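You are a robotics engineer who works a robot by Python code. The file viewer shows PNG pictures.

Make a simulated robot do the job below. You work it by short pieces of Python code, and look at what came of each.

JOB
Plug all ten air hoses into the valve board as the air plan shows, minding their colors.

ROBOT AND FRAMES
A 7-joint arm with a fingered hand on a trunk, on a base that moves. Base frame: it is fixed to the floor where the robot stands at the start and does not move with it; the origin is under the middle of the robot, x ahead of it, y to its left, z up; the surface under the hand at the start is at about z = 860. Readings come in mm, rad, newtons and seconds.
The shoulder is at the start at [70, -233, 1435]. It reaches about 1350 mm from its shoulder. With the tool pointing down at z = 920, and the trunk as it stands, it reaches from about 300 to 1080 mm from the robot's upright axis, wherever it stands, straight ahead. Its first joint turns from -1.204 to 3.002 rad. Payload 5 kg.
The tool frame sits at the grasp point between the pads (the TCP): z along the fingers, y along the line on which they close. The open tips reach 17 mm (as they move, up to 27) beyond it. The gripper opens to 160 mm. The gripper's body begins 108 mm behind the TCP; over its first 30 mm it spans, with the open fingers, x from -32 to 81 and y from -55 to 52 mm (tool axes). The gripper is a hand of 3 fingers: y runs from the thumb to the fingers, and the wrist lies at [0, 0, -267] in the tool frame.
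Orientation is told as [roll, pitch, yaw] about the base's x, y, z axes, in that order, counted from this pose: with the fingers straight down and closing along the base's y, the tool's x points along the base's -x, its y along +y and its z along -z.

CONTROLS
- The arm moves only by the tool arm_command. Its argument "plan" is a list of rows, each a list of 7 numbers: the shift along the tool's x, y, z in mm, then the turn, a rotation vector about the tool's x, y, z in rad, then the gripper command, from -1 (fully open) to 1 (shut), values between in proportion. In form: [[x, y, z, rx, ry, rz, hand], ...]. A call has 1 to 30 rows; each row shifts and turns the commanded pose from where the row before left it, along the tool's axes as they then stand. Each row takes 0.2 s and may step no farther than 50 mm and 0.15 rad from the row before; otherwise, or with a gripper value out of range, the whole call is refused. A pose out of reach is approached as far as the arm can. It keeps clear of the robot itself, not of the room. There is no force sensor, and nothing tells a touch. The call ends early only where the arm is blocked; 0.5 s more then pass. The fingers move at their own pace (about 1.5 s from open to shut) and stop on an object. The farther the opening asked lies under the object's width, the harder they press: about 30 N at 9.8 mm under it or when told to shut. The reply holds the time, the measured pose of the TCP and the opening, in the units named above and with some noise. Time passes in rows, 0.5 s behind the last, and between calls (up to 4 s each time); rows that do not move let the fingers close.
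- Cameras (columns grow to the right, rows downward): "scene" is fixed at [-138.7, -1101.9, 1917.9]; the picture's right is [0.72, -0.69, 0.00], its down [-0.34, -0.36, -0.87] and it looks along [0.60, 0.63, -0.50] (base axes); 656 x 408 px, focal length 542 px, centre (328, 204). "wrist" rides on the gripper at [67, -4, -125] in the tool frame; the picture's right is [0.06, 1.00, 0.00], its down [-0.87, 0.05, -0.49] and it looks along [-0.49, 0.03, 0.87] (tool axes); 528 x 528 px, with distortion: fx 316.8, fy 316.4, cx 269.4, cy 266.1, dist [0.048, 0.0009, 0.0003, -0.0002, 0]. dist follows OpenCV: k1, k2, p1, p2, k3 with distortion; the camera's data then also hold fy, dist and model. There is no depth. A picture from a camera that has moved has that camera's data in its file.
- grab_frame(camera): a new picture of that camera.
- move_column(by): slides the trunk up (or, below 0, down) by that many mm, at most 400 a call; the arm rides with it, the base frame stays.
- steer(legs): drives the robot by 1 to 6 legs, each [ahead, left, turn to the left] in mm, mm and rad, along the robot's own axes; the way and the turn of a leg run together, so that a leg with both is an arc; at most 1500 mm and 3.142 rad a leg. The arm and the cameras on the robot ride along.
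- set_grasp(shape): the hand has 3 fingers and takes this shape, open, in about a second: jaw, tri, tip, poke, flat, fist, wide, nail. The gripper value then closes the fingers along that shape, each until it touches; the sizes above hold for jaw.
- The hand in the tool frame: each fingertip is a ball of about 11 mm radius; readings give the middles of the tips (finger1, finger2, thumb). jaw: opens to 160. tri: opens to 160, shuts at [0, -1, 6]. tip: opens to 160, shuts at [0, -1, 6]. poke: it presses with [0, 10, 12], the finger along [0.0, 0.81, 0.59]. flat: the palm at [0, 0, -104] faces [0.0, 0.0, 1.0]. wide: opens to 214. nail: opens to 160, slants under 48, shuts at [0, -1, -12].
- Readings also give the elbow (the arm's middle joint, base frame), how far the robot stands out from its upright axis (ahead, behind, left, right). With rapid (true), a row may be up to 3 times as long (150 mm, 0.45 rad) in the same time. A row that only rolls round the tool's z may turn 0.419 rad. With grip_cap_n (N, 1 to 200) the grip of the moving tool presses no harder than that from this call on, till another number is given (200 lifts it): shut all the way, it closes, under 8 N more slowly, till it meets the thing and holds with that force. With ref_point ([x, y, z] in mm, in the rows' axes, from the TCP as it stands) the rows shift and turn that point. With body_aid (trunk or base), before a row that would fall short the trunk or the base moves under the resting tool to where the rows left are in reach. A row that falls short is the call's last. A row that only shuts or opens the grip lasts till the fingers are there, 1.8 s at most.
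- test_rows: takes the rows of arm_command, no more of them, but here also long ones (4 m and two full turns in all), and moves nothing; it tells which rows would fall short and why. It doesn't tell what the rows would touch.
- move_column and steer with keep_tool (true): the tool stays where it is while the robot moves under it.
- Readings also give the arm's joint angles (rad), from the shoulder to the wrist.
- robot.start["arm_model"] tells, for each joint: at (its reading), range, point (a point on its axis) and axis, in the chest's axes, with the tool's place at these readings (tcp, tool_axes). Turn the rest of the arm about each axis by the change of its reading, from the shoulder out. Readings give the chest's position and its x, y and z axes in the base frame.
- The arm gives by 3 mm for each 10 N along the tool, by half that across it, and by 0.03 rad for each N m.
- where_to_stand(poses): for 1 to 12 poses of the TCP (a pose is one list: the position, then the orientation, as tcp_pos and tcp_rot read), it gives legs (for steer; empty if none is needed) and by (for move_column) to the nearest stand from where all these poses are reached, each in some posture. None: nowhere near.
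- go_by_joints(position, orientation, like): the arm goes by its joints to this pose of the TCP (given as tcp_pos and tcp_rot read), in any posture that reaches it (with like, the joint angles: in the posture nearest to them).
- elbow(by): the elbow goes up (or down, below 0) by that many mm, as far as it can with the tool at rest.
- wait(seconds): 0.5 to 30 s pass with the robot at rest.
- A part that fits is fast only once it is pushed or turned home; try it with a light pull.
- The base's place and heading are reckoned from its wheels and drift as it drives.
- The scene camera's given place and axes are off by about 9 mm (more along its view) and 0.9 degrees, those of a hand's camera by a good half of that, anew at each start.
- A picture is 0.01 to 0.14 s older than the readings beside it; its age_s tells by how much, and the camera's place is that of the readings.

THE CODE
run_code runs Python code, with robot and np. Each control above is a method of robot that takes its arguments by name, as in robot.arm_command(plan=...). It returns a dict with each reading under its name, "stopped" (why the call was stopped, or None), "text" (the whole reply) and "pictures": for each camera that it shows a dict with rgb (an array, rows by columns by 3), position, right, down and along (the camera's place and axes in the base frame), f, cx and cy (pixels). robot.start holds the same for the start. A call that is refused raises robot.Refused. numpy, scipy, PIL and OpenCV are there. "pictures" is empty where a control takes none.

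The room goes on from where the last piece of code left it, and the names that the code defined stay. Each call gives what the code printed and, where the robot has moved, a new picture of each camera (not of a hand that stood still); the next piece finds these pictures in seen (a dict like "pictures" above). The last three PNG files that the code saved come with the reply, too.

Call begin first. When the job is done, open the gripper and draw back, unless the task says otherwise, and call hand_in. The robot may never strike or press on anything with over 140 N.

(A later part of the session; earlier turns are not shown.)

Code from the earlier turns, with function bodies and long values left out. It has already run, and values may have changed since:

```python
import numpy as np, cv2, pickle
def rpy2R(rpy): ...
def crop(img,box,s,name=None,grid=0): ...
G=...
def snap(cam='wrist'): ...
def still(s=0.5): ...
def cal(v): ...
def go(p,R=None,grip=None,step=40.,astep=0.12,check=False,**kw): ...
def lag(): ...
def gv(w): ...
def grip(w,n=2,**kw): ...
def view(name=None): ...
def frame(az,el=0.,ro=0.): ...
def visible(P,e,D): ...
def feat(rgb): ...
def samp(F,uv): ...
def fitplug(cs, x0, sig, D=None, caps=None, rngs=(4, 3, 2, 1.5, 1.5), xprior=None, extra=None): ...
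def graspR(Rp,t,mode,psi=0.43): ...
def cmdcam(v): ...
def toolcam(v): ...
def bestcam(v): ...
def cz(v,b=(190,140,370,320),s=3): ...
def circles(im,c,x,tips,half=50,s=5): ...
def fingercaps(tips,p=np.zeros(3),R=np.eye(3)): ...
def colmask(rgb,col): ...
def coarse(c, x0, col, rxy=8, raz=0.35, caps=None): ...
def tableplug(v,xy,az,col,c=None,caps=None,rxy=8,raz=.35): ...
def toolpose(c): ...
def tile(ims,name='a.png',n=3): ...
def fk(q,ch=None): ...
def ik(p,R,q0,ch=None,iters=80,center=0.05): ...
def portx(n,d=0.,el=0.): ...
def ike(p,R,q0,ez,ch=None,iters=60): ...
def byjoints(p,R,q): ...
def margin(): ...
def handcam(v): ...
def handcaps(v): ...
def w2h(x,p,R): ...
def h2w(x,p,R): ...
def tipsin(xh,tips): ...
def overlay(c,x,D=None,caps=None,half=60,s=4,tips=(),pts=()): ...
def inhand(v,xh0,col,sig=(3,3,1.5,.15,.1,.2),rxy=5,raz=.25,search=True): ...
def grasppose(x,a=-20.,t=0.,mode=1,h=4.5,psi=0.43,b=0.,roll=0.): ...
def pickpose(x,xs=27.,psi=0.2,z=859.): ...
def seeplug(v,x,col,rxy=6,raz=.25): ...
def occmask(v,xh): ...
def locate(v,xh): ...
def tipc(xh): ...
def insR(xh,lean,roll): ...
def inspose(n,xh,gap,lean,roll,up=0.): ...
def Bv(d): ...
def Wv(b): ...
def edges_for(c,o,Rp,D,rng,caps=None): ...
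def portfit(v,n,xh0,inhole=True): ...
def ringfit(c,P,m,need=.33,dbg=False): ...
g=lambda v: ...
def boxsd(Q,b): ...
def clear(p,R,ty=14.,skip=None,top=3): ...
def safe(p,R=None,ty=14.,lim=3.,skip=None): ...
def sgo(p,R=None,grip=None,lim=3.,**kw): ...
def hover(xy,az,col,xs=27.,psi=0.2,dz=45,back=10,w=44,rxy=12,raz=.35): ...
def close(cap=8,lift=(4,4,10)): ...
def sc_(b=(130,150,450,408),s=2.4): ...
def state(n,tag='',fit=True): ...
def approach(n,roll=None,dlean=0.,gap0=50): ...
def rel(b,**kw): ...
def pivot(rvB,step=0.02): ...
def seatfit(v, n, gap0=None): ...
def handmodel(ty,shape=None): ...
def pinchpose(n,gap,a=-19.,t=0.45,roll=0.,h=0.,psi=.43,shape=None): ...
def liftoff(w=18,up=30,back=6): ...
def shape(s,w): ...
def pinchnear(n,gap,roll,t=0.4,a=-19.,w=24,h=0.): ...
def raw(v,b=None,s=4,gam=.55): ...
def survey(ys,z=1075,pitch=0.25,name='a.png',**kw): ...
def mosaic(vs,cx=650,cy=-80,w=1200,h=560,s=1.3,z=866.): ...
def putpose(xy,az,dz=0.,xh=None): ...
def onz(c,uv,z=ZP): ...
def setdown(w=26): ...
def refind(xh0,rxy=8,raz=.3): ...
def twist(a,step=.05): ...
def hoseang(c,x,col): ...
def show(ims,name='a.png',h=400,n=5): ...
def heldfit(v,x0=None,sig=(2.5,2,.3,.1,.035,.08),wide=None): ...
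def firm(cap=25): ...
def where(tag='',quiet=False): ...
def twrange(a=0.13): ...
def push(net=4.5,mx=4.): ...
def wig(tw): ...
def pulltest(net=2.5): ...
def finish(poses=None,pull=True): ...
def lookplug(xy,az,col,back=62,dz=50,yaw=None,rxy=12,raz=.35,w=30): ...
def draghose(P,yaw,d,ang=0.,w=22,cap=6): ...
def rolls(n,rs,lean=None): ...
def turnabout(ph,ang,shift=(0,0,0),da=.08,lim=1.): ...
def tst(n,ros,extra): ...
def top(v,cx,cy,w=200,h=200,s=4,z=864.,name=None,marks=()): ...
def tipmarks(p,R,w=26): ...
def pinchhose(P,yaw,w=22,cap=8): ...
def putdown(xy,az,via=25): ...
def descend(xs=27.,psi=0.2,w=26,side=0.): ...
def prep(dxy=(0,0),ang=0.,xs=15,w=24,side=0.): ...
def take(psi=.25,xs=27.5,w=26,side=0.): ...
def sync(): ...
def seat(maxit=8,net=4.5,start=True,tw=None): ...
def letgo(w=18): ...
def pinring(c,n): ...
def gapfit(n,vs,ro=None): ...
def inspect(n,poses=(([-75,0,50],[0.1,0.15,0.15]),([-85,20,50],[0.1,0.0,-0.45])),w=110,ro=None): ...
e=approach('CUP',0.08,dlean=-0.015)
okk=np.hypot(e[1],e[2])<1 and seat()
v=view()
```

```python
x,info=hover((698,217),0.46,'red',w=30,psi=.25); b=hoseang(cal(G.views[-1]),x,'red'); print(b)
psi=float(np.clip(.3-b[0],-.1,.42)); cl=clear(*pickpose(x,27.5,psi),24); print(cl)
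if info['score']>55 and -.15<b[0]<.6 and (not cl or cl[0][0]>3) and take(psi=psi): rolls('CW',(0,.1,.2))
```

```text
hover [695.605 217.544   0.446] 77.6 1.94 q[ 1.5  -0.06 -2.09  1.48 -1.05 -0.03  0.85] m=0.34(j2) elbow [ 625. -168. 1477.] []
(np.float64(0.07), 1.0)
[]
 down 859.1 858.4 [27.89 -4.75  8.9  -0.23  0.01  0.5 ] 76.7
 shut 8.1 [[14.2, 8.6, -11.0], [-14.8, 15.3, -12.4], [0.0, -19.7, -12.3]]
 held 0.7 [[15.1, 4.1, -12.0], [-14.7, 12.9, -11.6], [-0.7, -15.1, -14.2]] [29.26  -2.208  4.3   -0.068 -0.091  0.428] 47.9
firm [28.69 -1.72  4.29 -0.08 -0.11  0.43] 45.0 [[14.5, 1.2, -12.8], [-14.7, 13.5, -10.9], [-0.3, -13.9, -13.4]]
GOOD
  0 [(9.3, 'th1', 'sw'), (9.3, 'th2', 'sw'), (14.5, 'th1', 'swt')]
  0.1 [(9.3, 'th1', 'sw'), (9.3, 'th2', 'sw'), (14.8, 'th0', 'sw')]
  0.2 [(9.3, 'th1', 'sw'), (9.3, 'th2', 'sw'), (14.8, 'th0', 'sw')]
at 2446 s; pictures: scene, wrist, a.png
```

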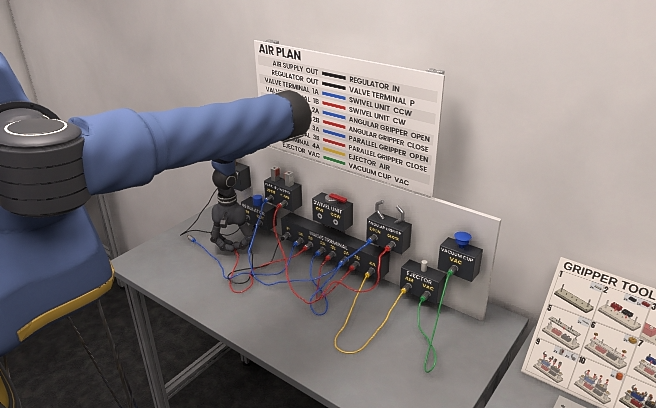

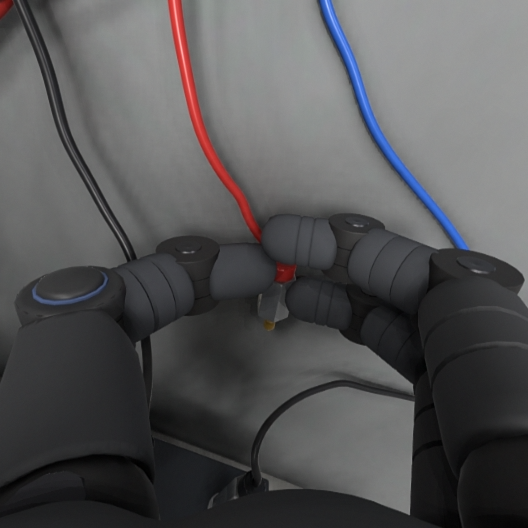

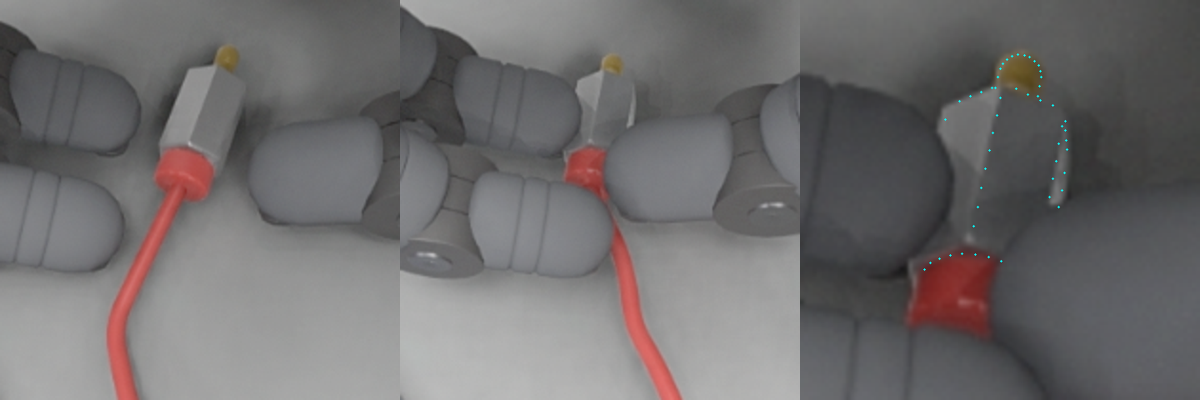

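```python
ims=[]; B=(180,170,380,330)
sgo([650,195,950],step=8); sgo([630,110,1030],[0,0,0.3],step=6,astep=.08); still(); ims.append(np.array(crop(snap('scene')['rgb'],B,3)))
sgo([660,10,1040],[0,0,0.23],step=5); still(); ims.append(np.array(crop(snap('scene')['rgb'],B,3)))
sgo([725,-58,1040],[0.08,-0.05,0.23],step=5); still(); ims.append(np.array(crop(snap('scene')['rgb'],B,3))); print(lag(),G.r['fingertips'])
tile(ims,'a.png',3)
```

```text
(array([ 2.4, -2.7, -0.7]), array([-2.,  7.,  2.])) [[14.6, 0.1, -12.3], [-15.4, 12.9, -10.8], [-0.3, -13.9, -13.4]]
at 2464 s; pictures: scene, wrist, a.png
```

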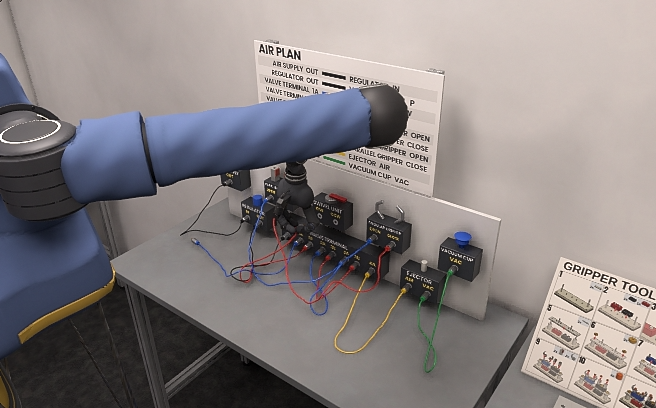

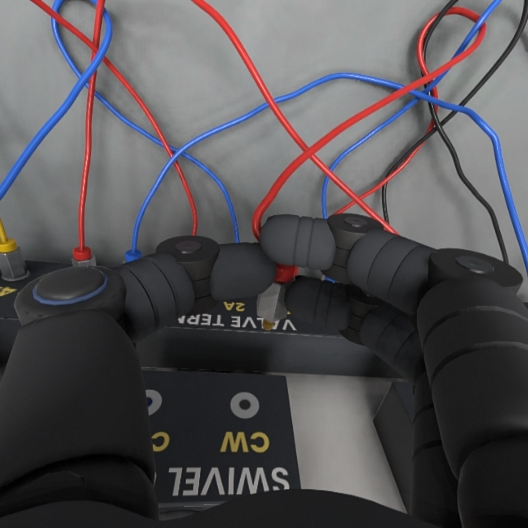

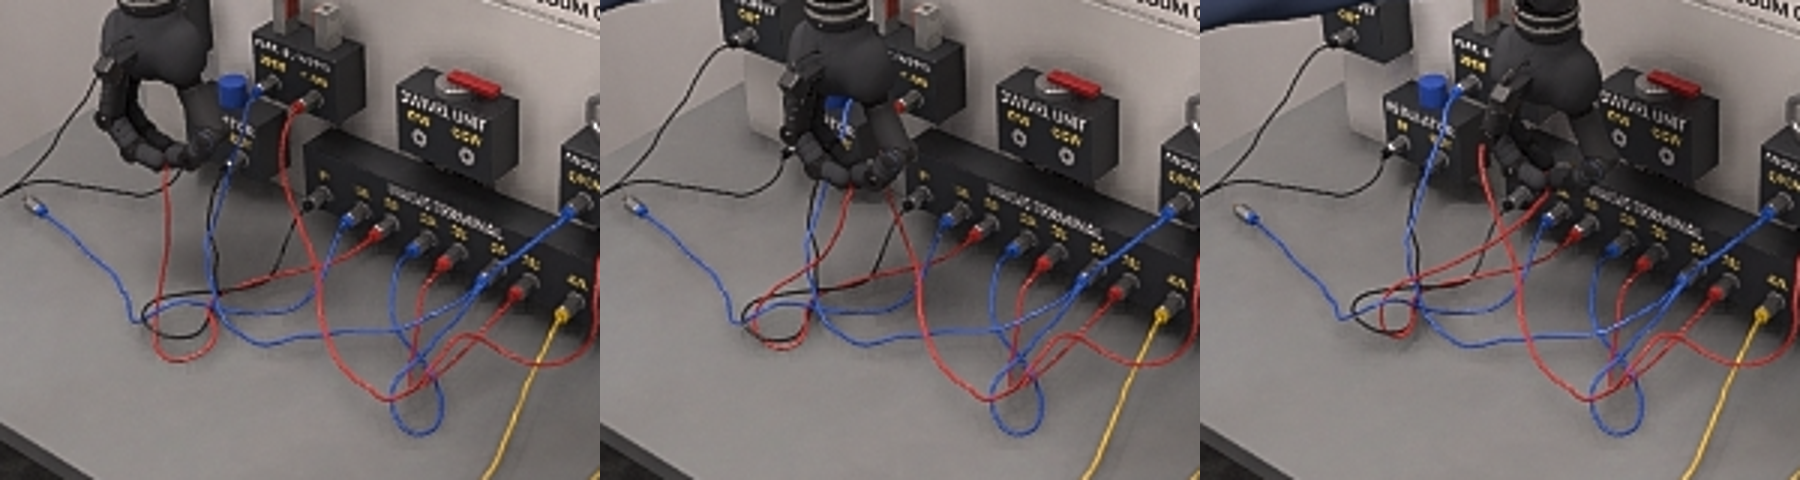

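```python
sync(); G.xh=heldfit(view())[0]
e=approach('CW',0.08,dlean=-0.015)
okk=np.hypot(e[1],e[2])<1 and seat()
if okk: finish()
else: show(G.ims[-5:])
```

```text
sync [ 2.4 -2.6 -0.6] [-2.  7.  2.]
far tip [-48.8  -0.6  -0.3] az/el -0.009 0.007 xh [29.08 -2.12  4.28 -0.1  -0.09  0.47] 39.4 ['CW'] lag [ 0.9 -0.3 -0.5]
near tip [-14.4   0.1  -0.7] az/el 0.005 -0.033 xh [28.95 -2.26  4.28 -0.09 -0.11  0.45] 42.4 ['CW'] lag [ 0.7  0.4 -0.5]
fine tip [-5.5 -0.4  0.8] az/el 0.005 -0.047 xh [28.69 -2.28  4.27 -0.09 -0.12  0.49] 44.5 ['CW'] lag [0.4 0.  0.4]
fine tip [-4.4  0.3  0. ] az/el 0.001 -0.024 xh [29.02 -2.19  4.28 -0.1  -0.1   0.46] 0 ['CW'] lag [0.6 0.3 0.1]
q[ 1.62  0.45 -1.94  1.68 -1.11 -0.02  0.98] m=0.36(j5) elbow [ 590. -449. 1543.] [(5.7, 'ff0', 'sw'), (8.0, 'th1', 'sw'), (8.0, 'th2', 'sw')]
  in port [37.5 -3.1  3.7] net [-0.9 -0.2 -0.4] 1
  twist range [ 0.12 -0.12]
  it0 port [31.6 -2.7  2.6] net [-1.2 -0.3  0.8] 0
  it1 port [29.3 -1.7  2.6] net [-3.4 -1.2  0.8] 0
  it2 port [27.9 -2.5  3.5] net [-3.1 -0.2 -0.1] 0
  it3 port [27.9 -1.1  2.4] net [-4.5 -1.7  0.4] 0
  HOME?
  pull port [28.4 -1.   3.2] net [ 2.1 -1.7 -0.5] 0
  back port [28.2 -1.2  3.1] net [-3.8 -1.5 -0.2] 0
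gap CW [-0.11 -0.02  0.04] az -0.004 el -0.015 ro 0.60 129.0 [(1.5, -0.2, 1.4), (-0.1, -1.1, 2.3)]
at 2505 s; pictures: scene, wrist, a.png
```

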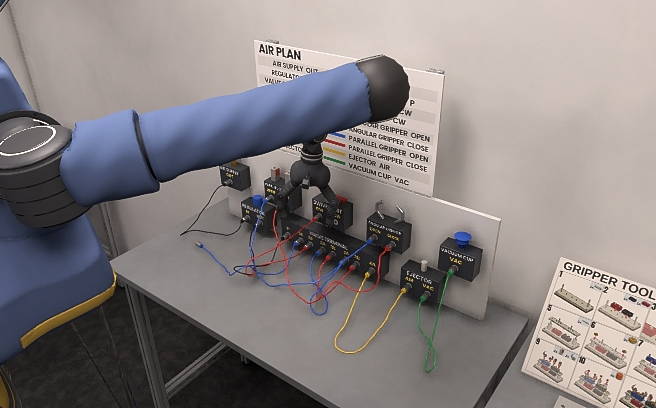

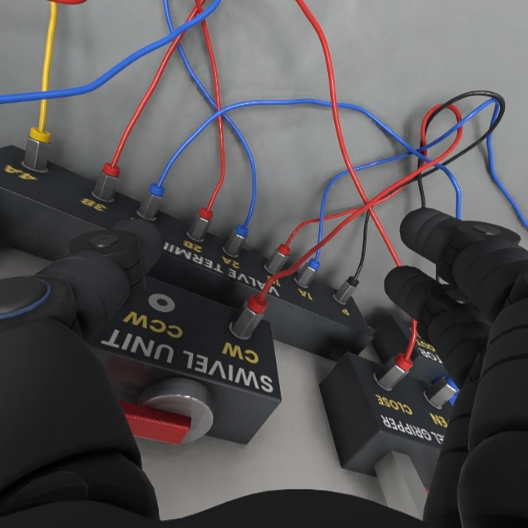

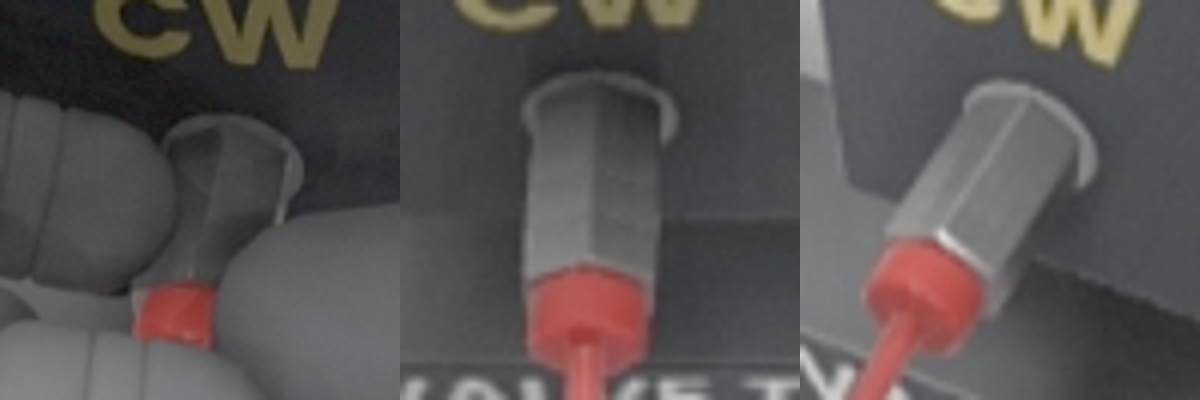

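```python
sgo(G.pc+Wv([-110,0,20]),[0,0.,0.15]); sgo([590,290,1010],[0.05,0,0.8],grip=gv(100)); sync(); v=view(); top(v,610,290,200,200,3.5,name='a.png')
```

```text
sync [ 0.6  0.9 -0. ] [  2. -11.  -5.]
at 2511 s; pictures: scene, wrist, a.png
```

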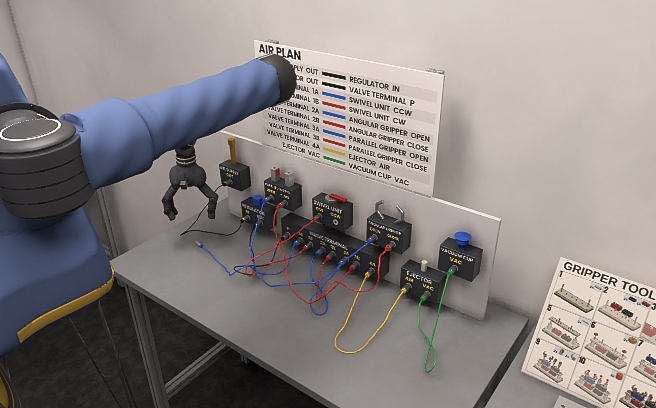

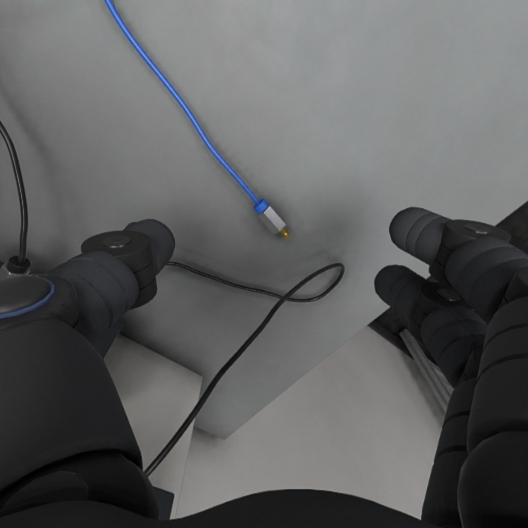

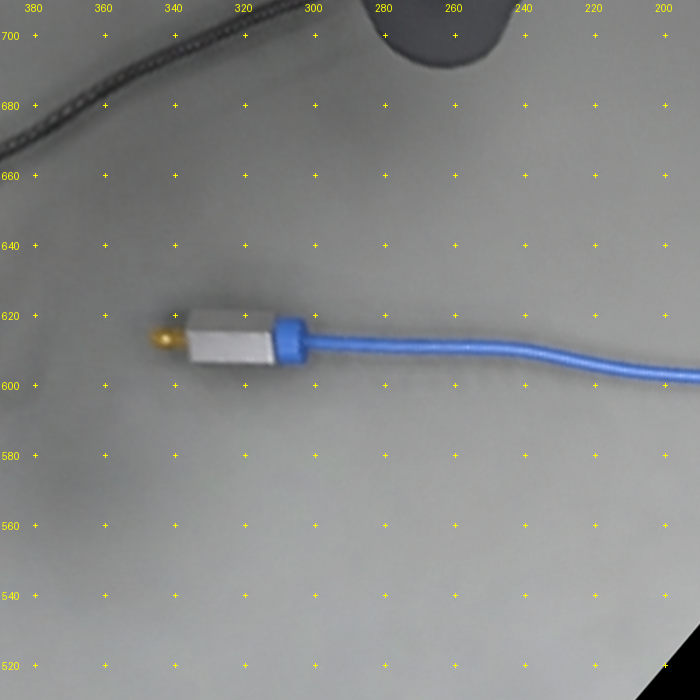

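```python
x,info=hover((613,334),1.54,'blue',w=30,psi=.25); b=hoseang(cal(G.views[-1]),x,'blue'); print(b)
if info['score']>55 and -.15<b[0]<.6 and take(psi=float(np.clip(.28-b[0],-.1,.42))):
    rolls('CCW',(.1,.2,.3)); ims=[]; B=(180,170,380,330)
    sgo([600,280,950],step=8); sgo([590,130,1060],[0,0,1.0],step=8,astep=.08); still(); ims.append(np.array(crop(snap('scene')['rgb'],B,3)))
    sgo([640,-40,1060],[0,0,0.3],step=6,astep=.08); still(); ims.append(np.array(crop(snap('scene')['rgb'],B,3)))
    sgo([725,-120,1042],[0.18,-0.05,0.23],step=5); still(); ims.append(np.array(crop(snap('scene')['rgb'],B,3))); print(lag(),G.r['fingertips'])
    tile(ims,'b.png',3)
```

```text
hover [612.344 332.601   1.546] 78.0 1.93 q[ 1.52 -0.23 -2.12  1.44 -1.03  0.02 -0.1 ] m=0.17(j2) elbow [ 608.  -74. 1486.] []
(np.float64(0.04), 1.0)
 down 858.1 857.5 [26.72 -4.93  9.47 -0.24 -0.01  0.53] 73.5
 shut 9.0 [[15.1, 9.9, -12.0], [-14.8, 15.7, -11.9], [0.3, -19.7, -12.4]]
 held 0.2 [[15.2, 4.1, -12.2], [-14.3, 14.0, -10.1], [-0.3, -14.1, -12.9]] [28.636 -1.527  4.304 -0.045 -0.088  0.479] 44.5
firm [28.29 -1.01  4.26 -0.07 -0.1   0.48] 43.2 [[15.3, 0.2, -12.6], [-14.3, 14.0, -10.1], [0.8, -13.8, -12.2]]
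GOOD
  0.1 [(7.4, 'ff2', 'sw'), (12.4, 'ff2', 'swt'), (14.9, 'th0', 'sw')]
  0.2 [(8.7, 'ff2', 'sw'), (12.2, 'ff2', 'swt'), (15.0, 'th0', 'sw')]
  0.3 [(10.8, 'ff2', 'sw'), (12.2, 'ff2', 'swt'), (15.0, 'th0', 'sw')]
(array([ 0.7, -1.5, -0.4]), array([1., 1., 1.])) [[15.3, 0.2, -12.6], [-14.3, 14.0, -10.1], [0.8, -13.8, -12.2]]
at 2550 s; pictures: scene, wrist, a.png, b.png
```

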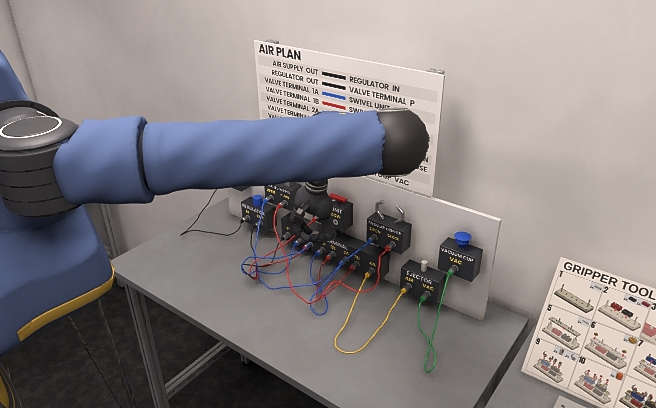

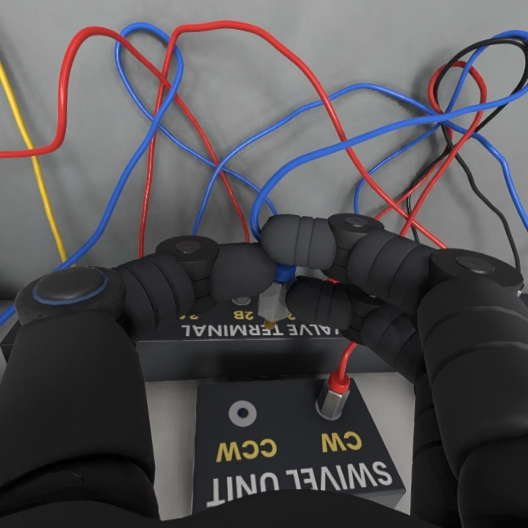

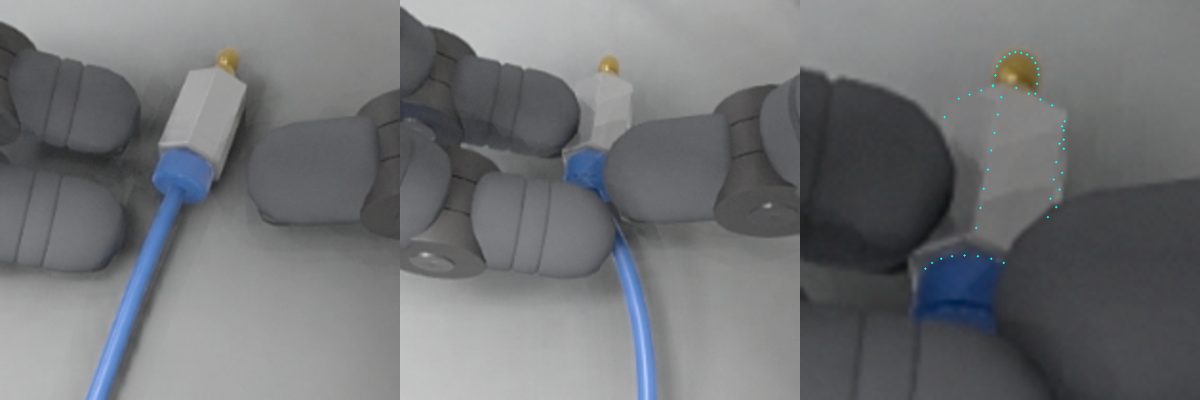

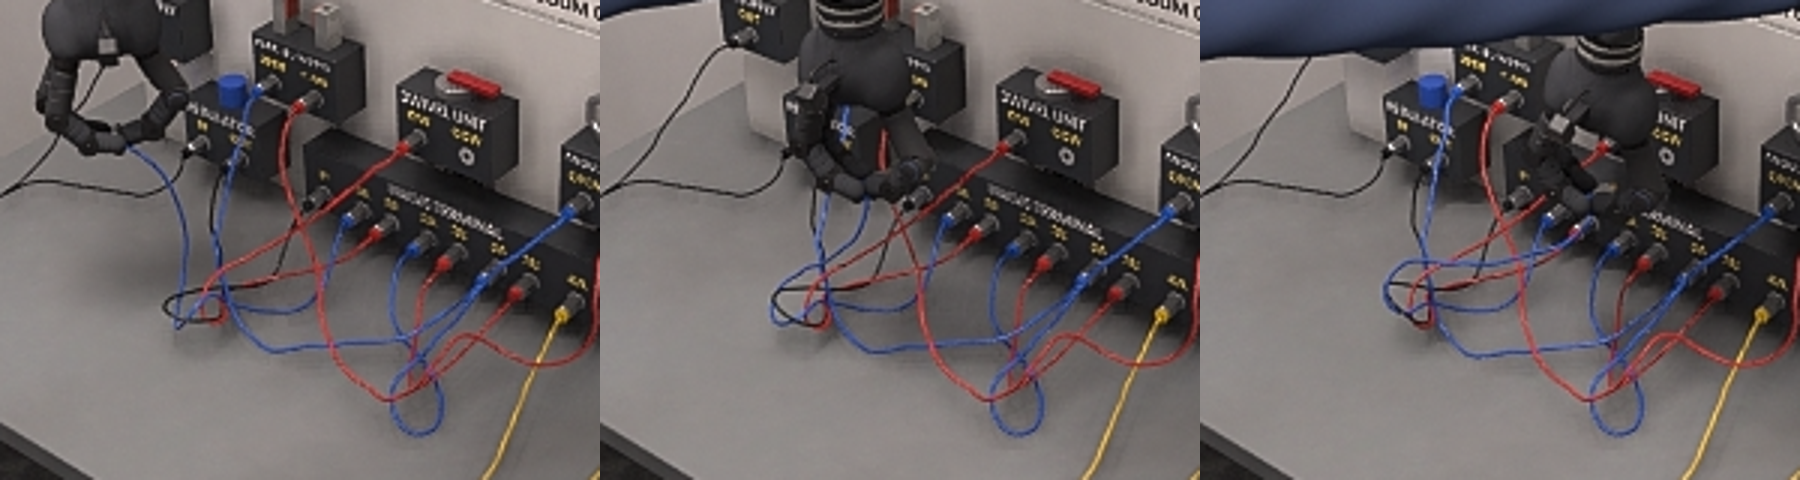

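```python
sync(); G.xh=heldfit(view())[0]
e=approach('CCW',0.2,dlean=-0.015)
okk=np.hypot(e[1],e[2])<1 and seat()
if okk: finish()
else: show(G.ims[-5:])
```

```text
sync [ 0.7 -1.5 -0.4] [1. 1. 1.]
far tip [-49.9  -0.3  -0.8] az/el -0.013 0.000 xh [28.88 -1.56  4.28 -0.09 -0.11  0.48] 41.0 ['CCW'] lag [-0.3 -0.  -0.8]
near tip [-15.1  -0.3  -0.6] az/el -0.001 -0.037 xh [28.51 -1.58  4.26 -0.09 -0.13  0.48] 45.0 ['CCW'] lag [ 0.3 -0.1 -0.3]
fine tip [-6.3  0.1 -0.1] az/el 0.005 -0.050 xh [28.38 -1.51  4.25 -0.09 -0.14  0.48] 43.9 ['CCW'] lag [-0.9 -0.1 -0.2]
q[ 1.56  0.61 -1.88  1.69 -1.04 -0.01  0.84] m=0.42(j5) elbow [ 550. -526. 1522.] [(5.3, 'ff0', 'sw'), (7.3, 'ff1', 'sw'), (11.3, 'ff2', 'sw')]
  in port [38.3 -2.   2.2] net [-0.6 -0.5  0.5] 1
  twist range [ 0.12 -0.12]
  it0 port [30.8 -1.5  3. ] net [ 0.5 -0.6  0.3] 0
  it1 port [28.2 -1.1  3.6] net [-2.9 -0.5 -0.5] 0
  it2 port [28.1 -1.5  3.1] net [-4.5 -0.5  0.1] 0
  HOME?
  pull port [29.  -2.1  3.2] net [ 1.6  0.3 -0.2] 0
  back port [28.4 -1.5  3.4] net [-3.8 -0.3 -0.3] 0
gap CCW [-0.1   0.17  0.07] az -0.008 el -0.013 ro 0.74 119.5 [(-0.2, 0.6, 1.5), (0.2, -0.5, 2.2)]
at 2587 s; pictures: scene, wrist, a.png
```

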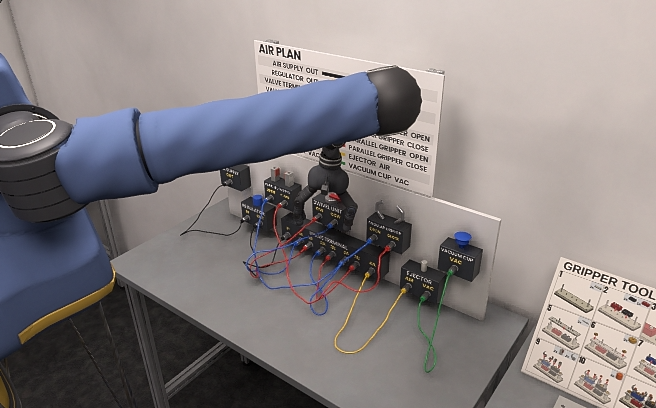

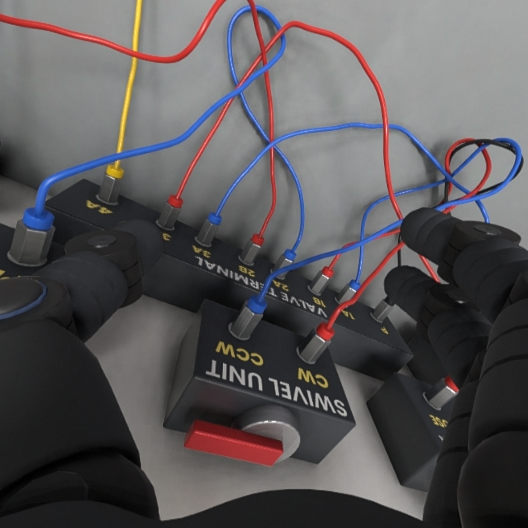

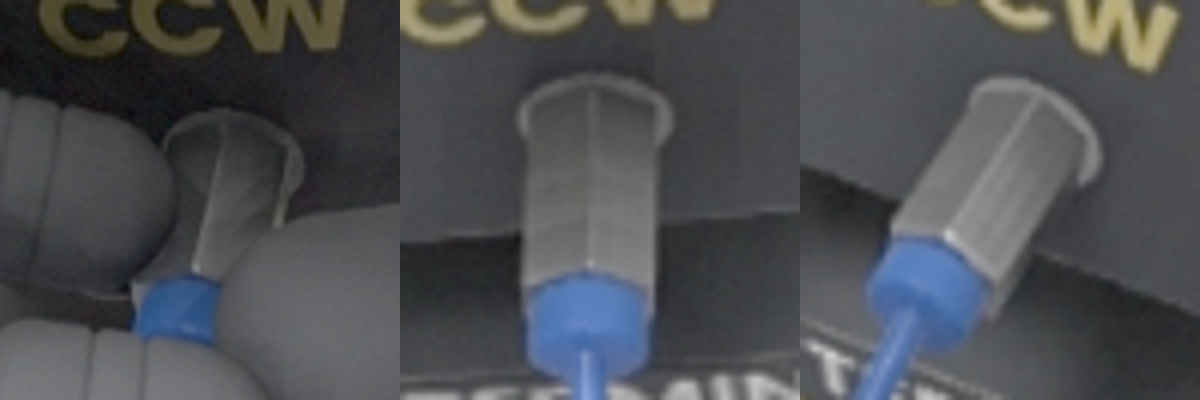

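```python
sgo(G.pc+Wv([-110,0,50]),[0,0.,0.15]); sgo([600,240,1120],[0.1,0,0.15]); shape('jaw',26); sync()
n='RIN'; G.port=n; G.roll=.1
for ro in (0,.1,.2):
    p,R=pinchpose(n,0,-19,.4,ro); print(ro,clear(p,R,24,n,4))
p,R=pinchpose(n,0,-19,.4,G.roll); up=frame(G.yaw,0,G.roll)[:,2]
sgo(p+up*40-70*G.n,R,step=20,astep=.08); sgo(p+up*32-8*G.n,R,step=15,lim=2); still(); v=view(); c,o=pinring(cal(v),n); print(o,Bv(toolpose(c)[0]-G.pc))
```

```text
sync [ 1.3  1.4 -0.3] [-0.  7. -5.]
0 [(4.0, 'th0', 'reg'), (7.5, 'th1', 'reg'), (10.7, 'th2', 'reg'), (10.9, 'th0', 'plugROUT')]
0.1 [(4.0, 'th0', 'reg'), (7.5, 'th1', 'reg'), (7.8, 'th0', 'plugROUT'), (8.6, 'th1', 'plugROUT')]
0.2 [(4.0, 'th0', 'reg'), (4.2, 'th0', 'plugROUT'), (4.2, 'th1', 'plugROUT'), (7.5, 'th1', 'reg')]
(np.float64(0.4), np.float64(-1.0), 2.3) [ 0.71  -1.148  1.127]
at 2602 s; pictures: scene, wrist
```

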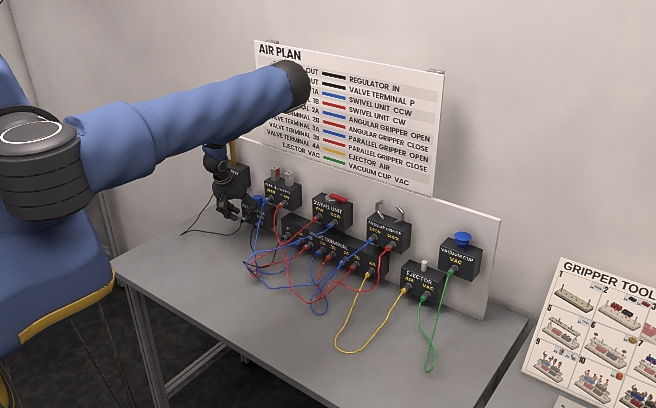

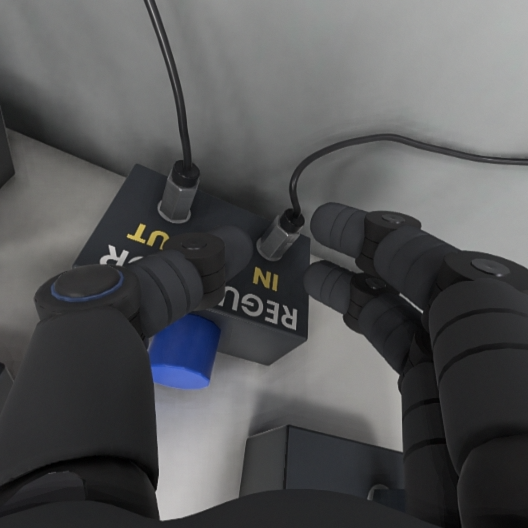

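```python
p,R=pinchpose('RIN',0,-19,.4,0.1)
up=frame(G.yaw,0,0.1)[:,2]
print(p,R, G.pc, G.p, G.grip, lag())
print(G.r.keys() if isinstance(G.r,dict) else G.r)
v=view()
s=snap('scene')
from PIL import Image
print(type(v), type(s))
try:
    Image.fromarray(v['rgb']).resize((900,900)).save('a.png')
except Exception as e:
    print(e, v.keys() if hasattr(v,'keys') else v)
try:
    Image.fromarray(s['rgb']).resize((1312,816)).save('b.png')
except Exception as e:
    print(e)
```

```text
[761.132 260.862 922.203] [[-0.771 -0.518  0.371]
 [-0.501  0.852  0.149]
 [-0.394 -0.071 -0.916]] [753.703 256.5   954.043] [754.2 256.5 954.6] 0.675 (array([ 0.5, -0. ,  0.6]), array([1., 0., 2.]))
dict_keys(['stopped', 'text', 'time_s', 'tcp_pos', 'tcp_rot', 'width', 'shape', 'fingertips', 'joint angles', 'elbow', 'trunk travel left (down, up)', 'robot x, y, heading', 'stands out', 'chest position', 'chest axes', 'pictures'])
<class 'dict'> <class 'dict'>
at 2602 s; pictures: a.png, b.png
```

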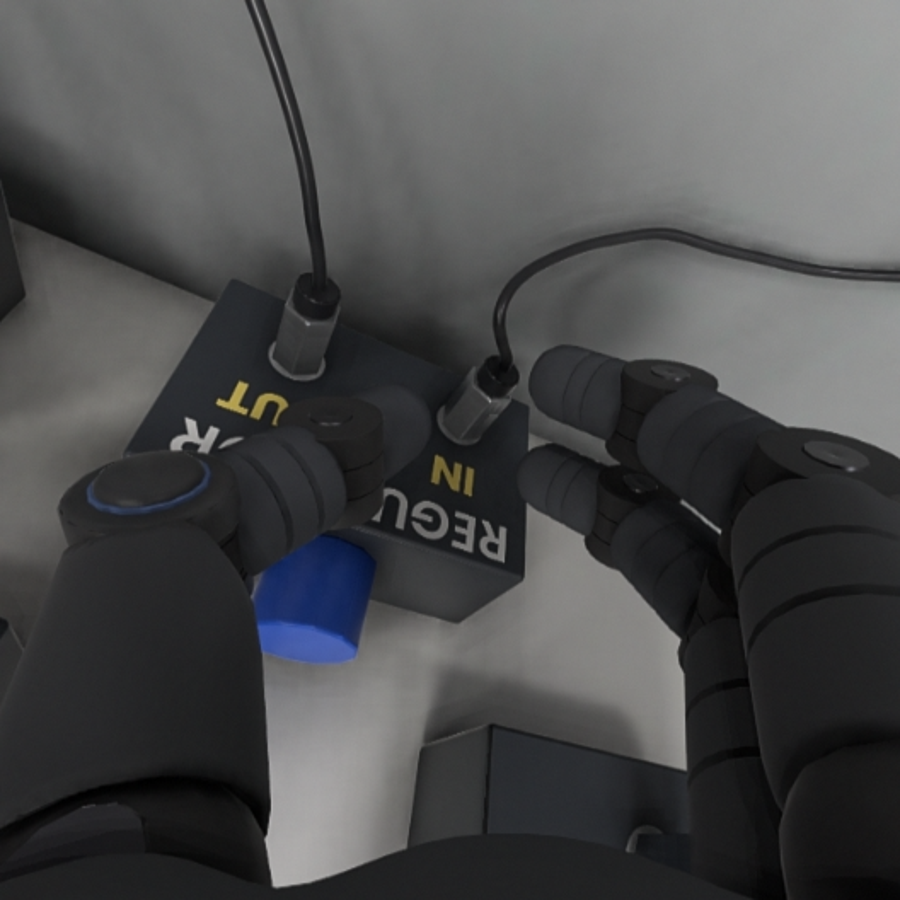

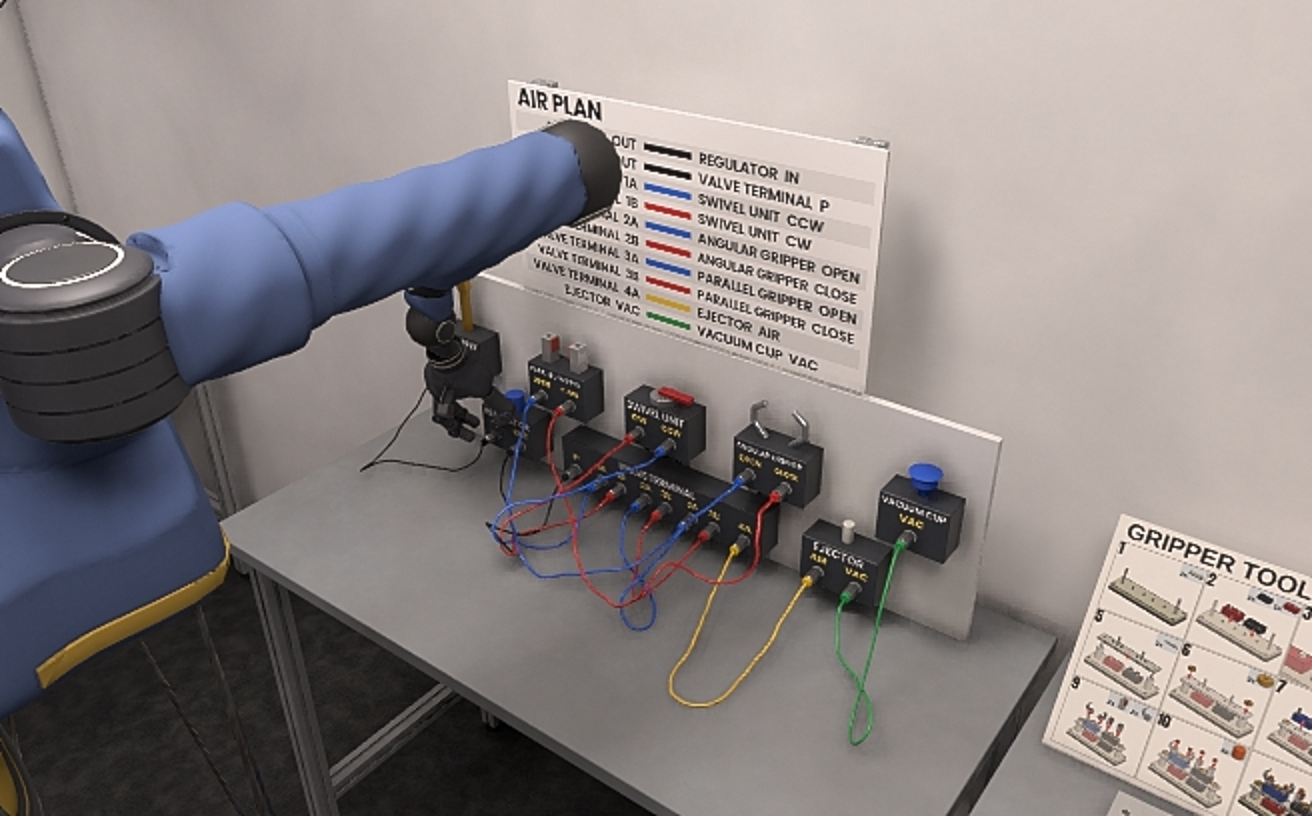

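```python
off=0.7*G.n-1.1*G.u+np.array([0,0,1.1])
pt=p-off
go(pt+up*14-2*G.n,R,step=8); still(0.3)
print(lag())
go(pt,R,step=5); still(0.5)
print(lag(), G.r['width'], G.r['stopped'])
v=view()
Image.fromarray(v['rgb']).resize((900,900)).save('a.png')
```

```text
Traceback (most recent call last):
  File "code208", line 3, in <module>
    go(pt+up*14-2*G.n,R,step=8); still(0.3)
                                 ~~~~~^^^^^
Refused: 0.3 is not a number from 0.5 to 30
at 2603 s; pictures: scene, wrist
```

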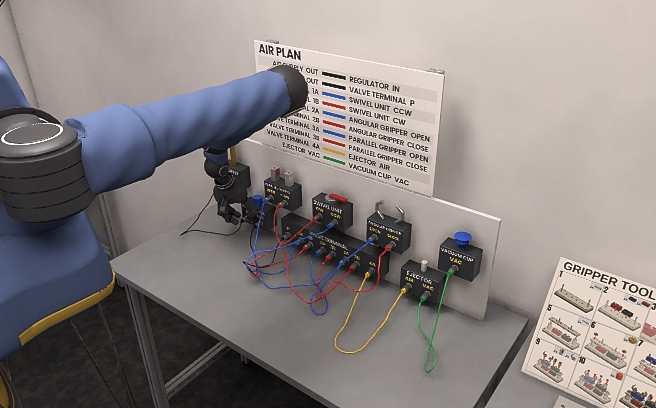

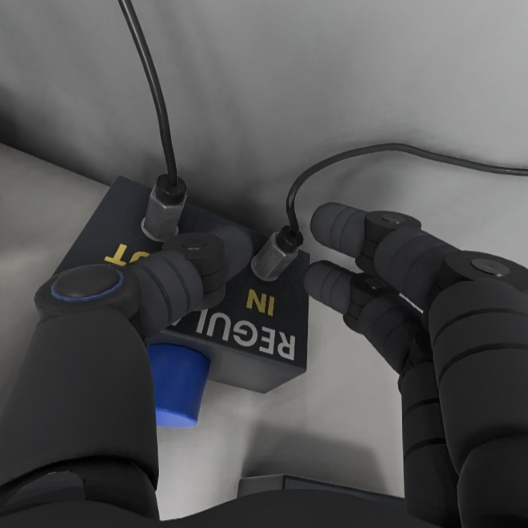

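```python
still(0.5)
print(lag())
go(pt,R,step=5); still(0.5)
print(lag(), G.r['width'], G.r['stopped'])
v=view()
Image.fromarray(v['rgb']).resize((900,900)).save('a.png')
```

```text
(array([ 1.3, -0.9,  0.8]), array([1., 0., 2.]))
(array([0.7, 0.3, 1.6]), array([-3.,  4.,  1.])) 24.8 None
at 2605 s; pictures: scene, wrist, a.png
```

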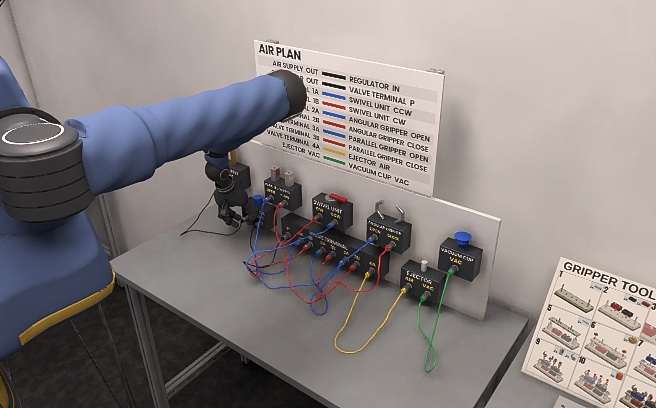

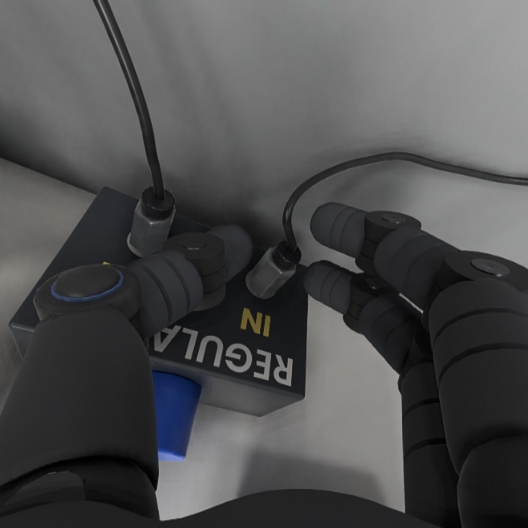

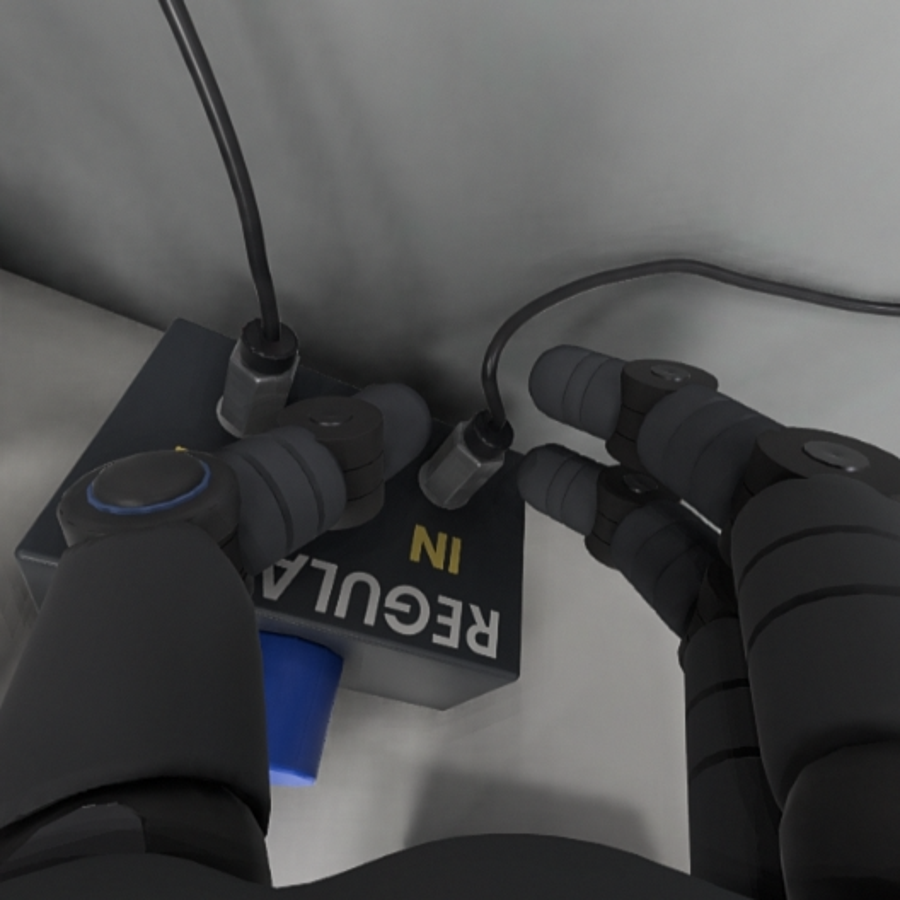

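```python
grip(14,2,grip_cap_n=25); print(G.r['width'],lag())
grip(0,3,grip_cap_n=25); still(0.5); print(G.r['width'],lag(),G.r['fingertips'])
v=view()
Image.fromarray(v['rgb']).resize((900,900)).save('a.png')
```

```text
14.6 (array([0.6, 0.4, 1.7]), array([-3.,  4.,  1.]))
7.0 (array([ 2.4, -0. , -0.5]), array([-2.,  2.,  1.])) [[15.2, 1.8, 4.0], [-14.7, 15.0, 4.6], [0.0, -14.5, 4.6]]
at 2608 s; pictures: scene, wrist, a.png
```

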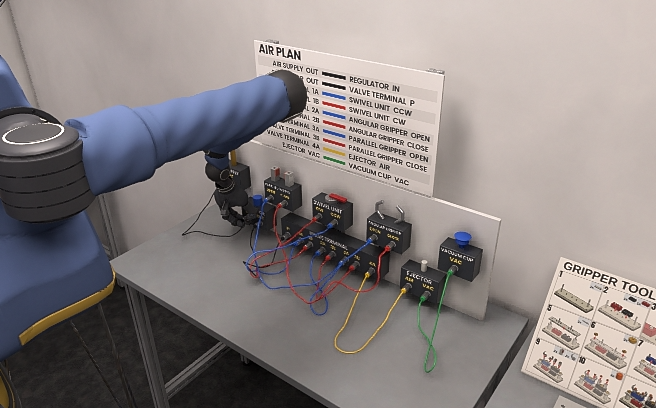

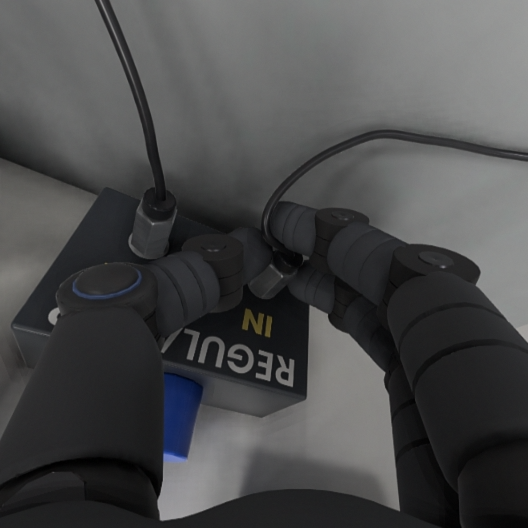

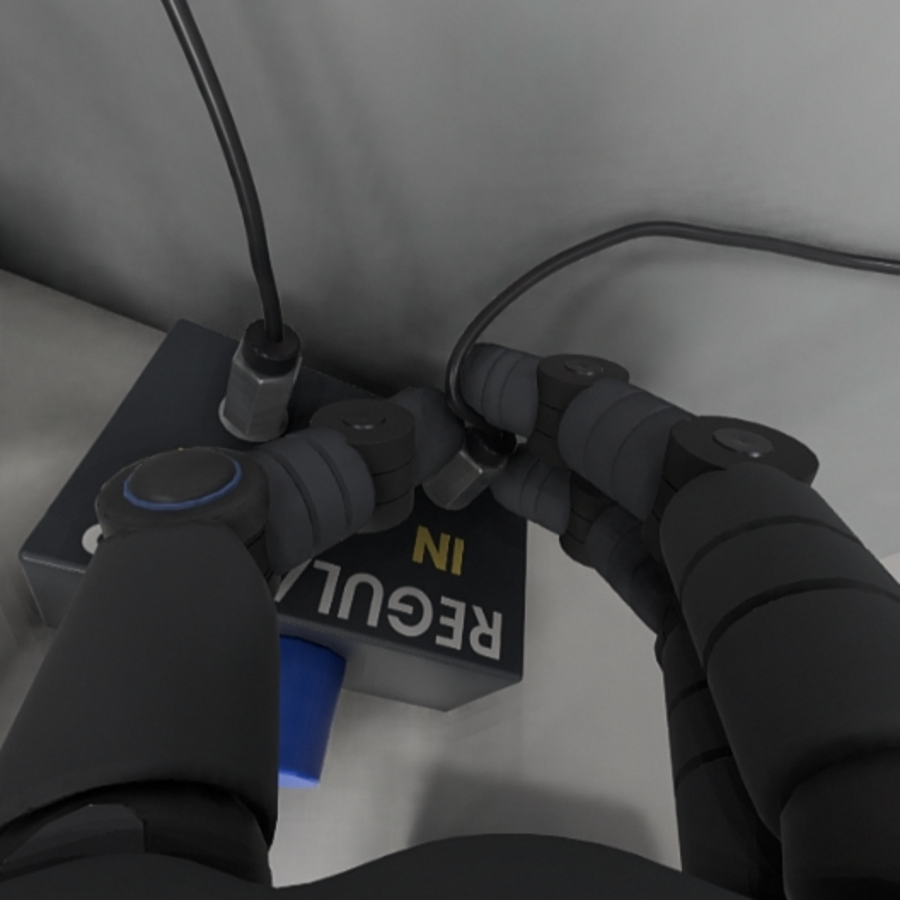

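```python
rel([-1.0,0,0]); still(0.5); print('pull',G.r['width'],lag())
v1=view()
rel([3,0,0]); still(0.5); print('neutral',G.r['width'],lag())
rel([2.5,0,0]); still(0.5); print('push',G.r['width'],lag())
v2=view()
rel([-2.5,0,0]); still(0.5); print('neutral',G.r['width'],lag())
ims=[Image.fromarray(v['rgb']).crop((200,190,360,350)).resize((560,560),Image.LANCZOS) for v in (v1,v2)]
W=Image.new('RGB',(1120,560)); W.paste(ims[0],(0,0)); W.paste(ims[1],(560,0)); W.save('a.png')
```

```text
pull 5.9 (array([ 3.3, -0.3, -0.7]), array([ 0., -0., -0.]))
neutral 5.8 (array([ 0.6, -0.7, -0.5]), array([-2.,  1.,  0.]))
push 5.8 (array([-1. , -2.1, -0.5]), array([1., 3., 4.]))
neutral 5.8 (array([ 1.2, -1.8, -0.7]), array([1., 3., 4.]))
at 2612 s; pictures: scene, wrist, a.png
```

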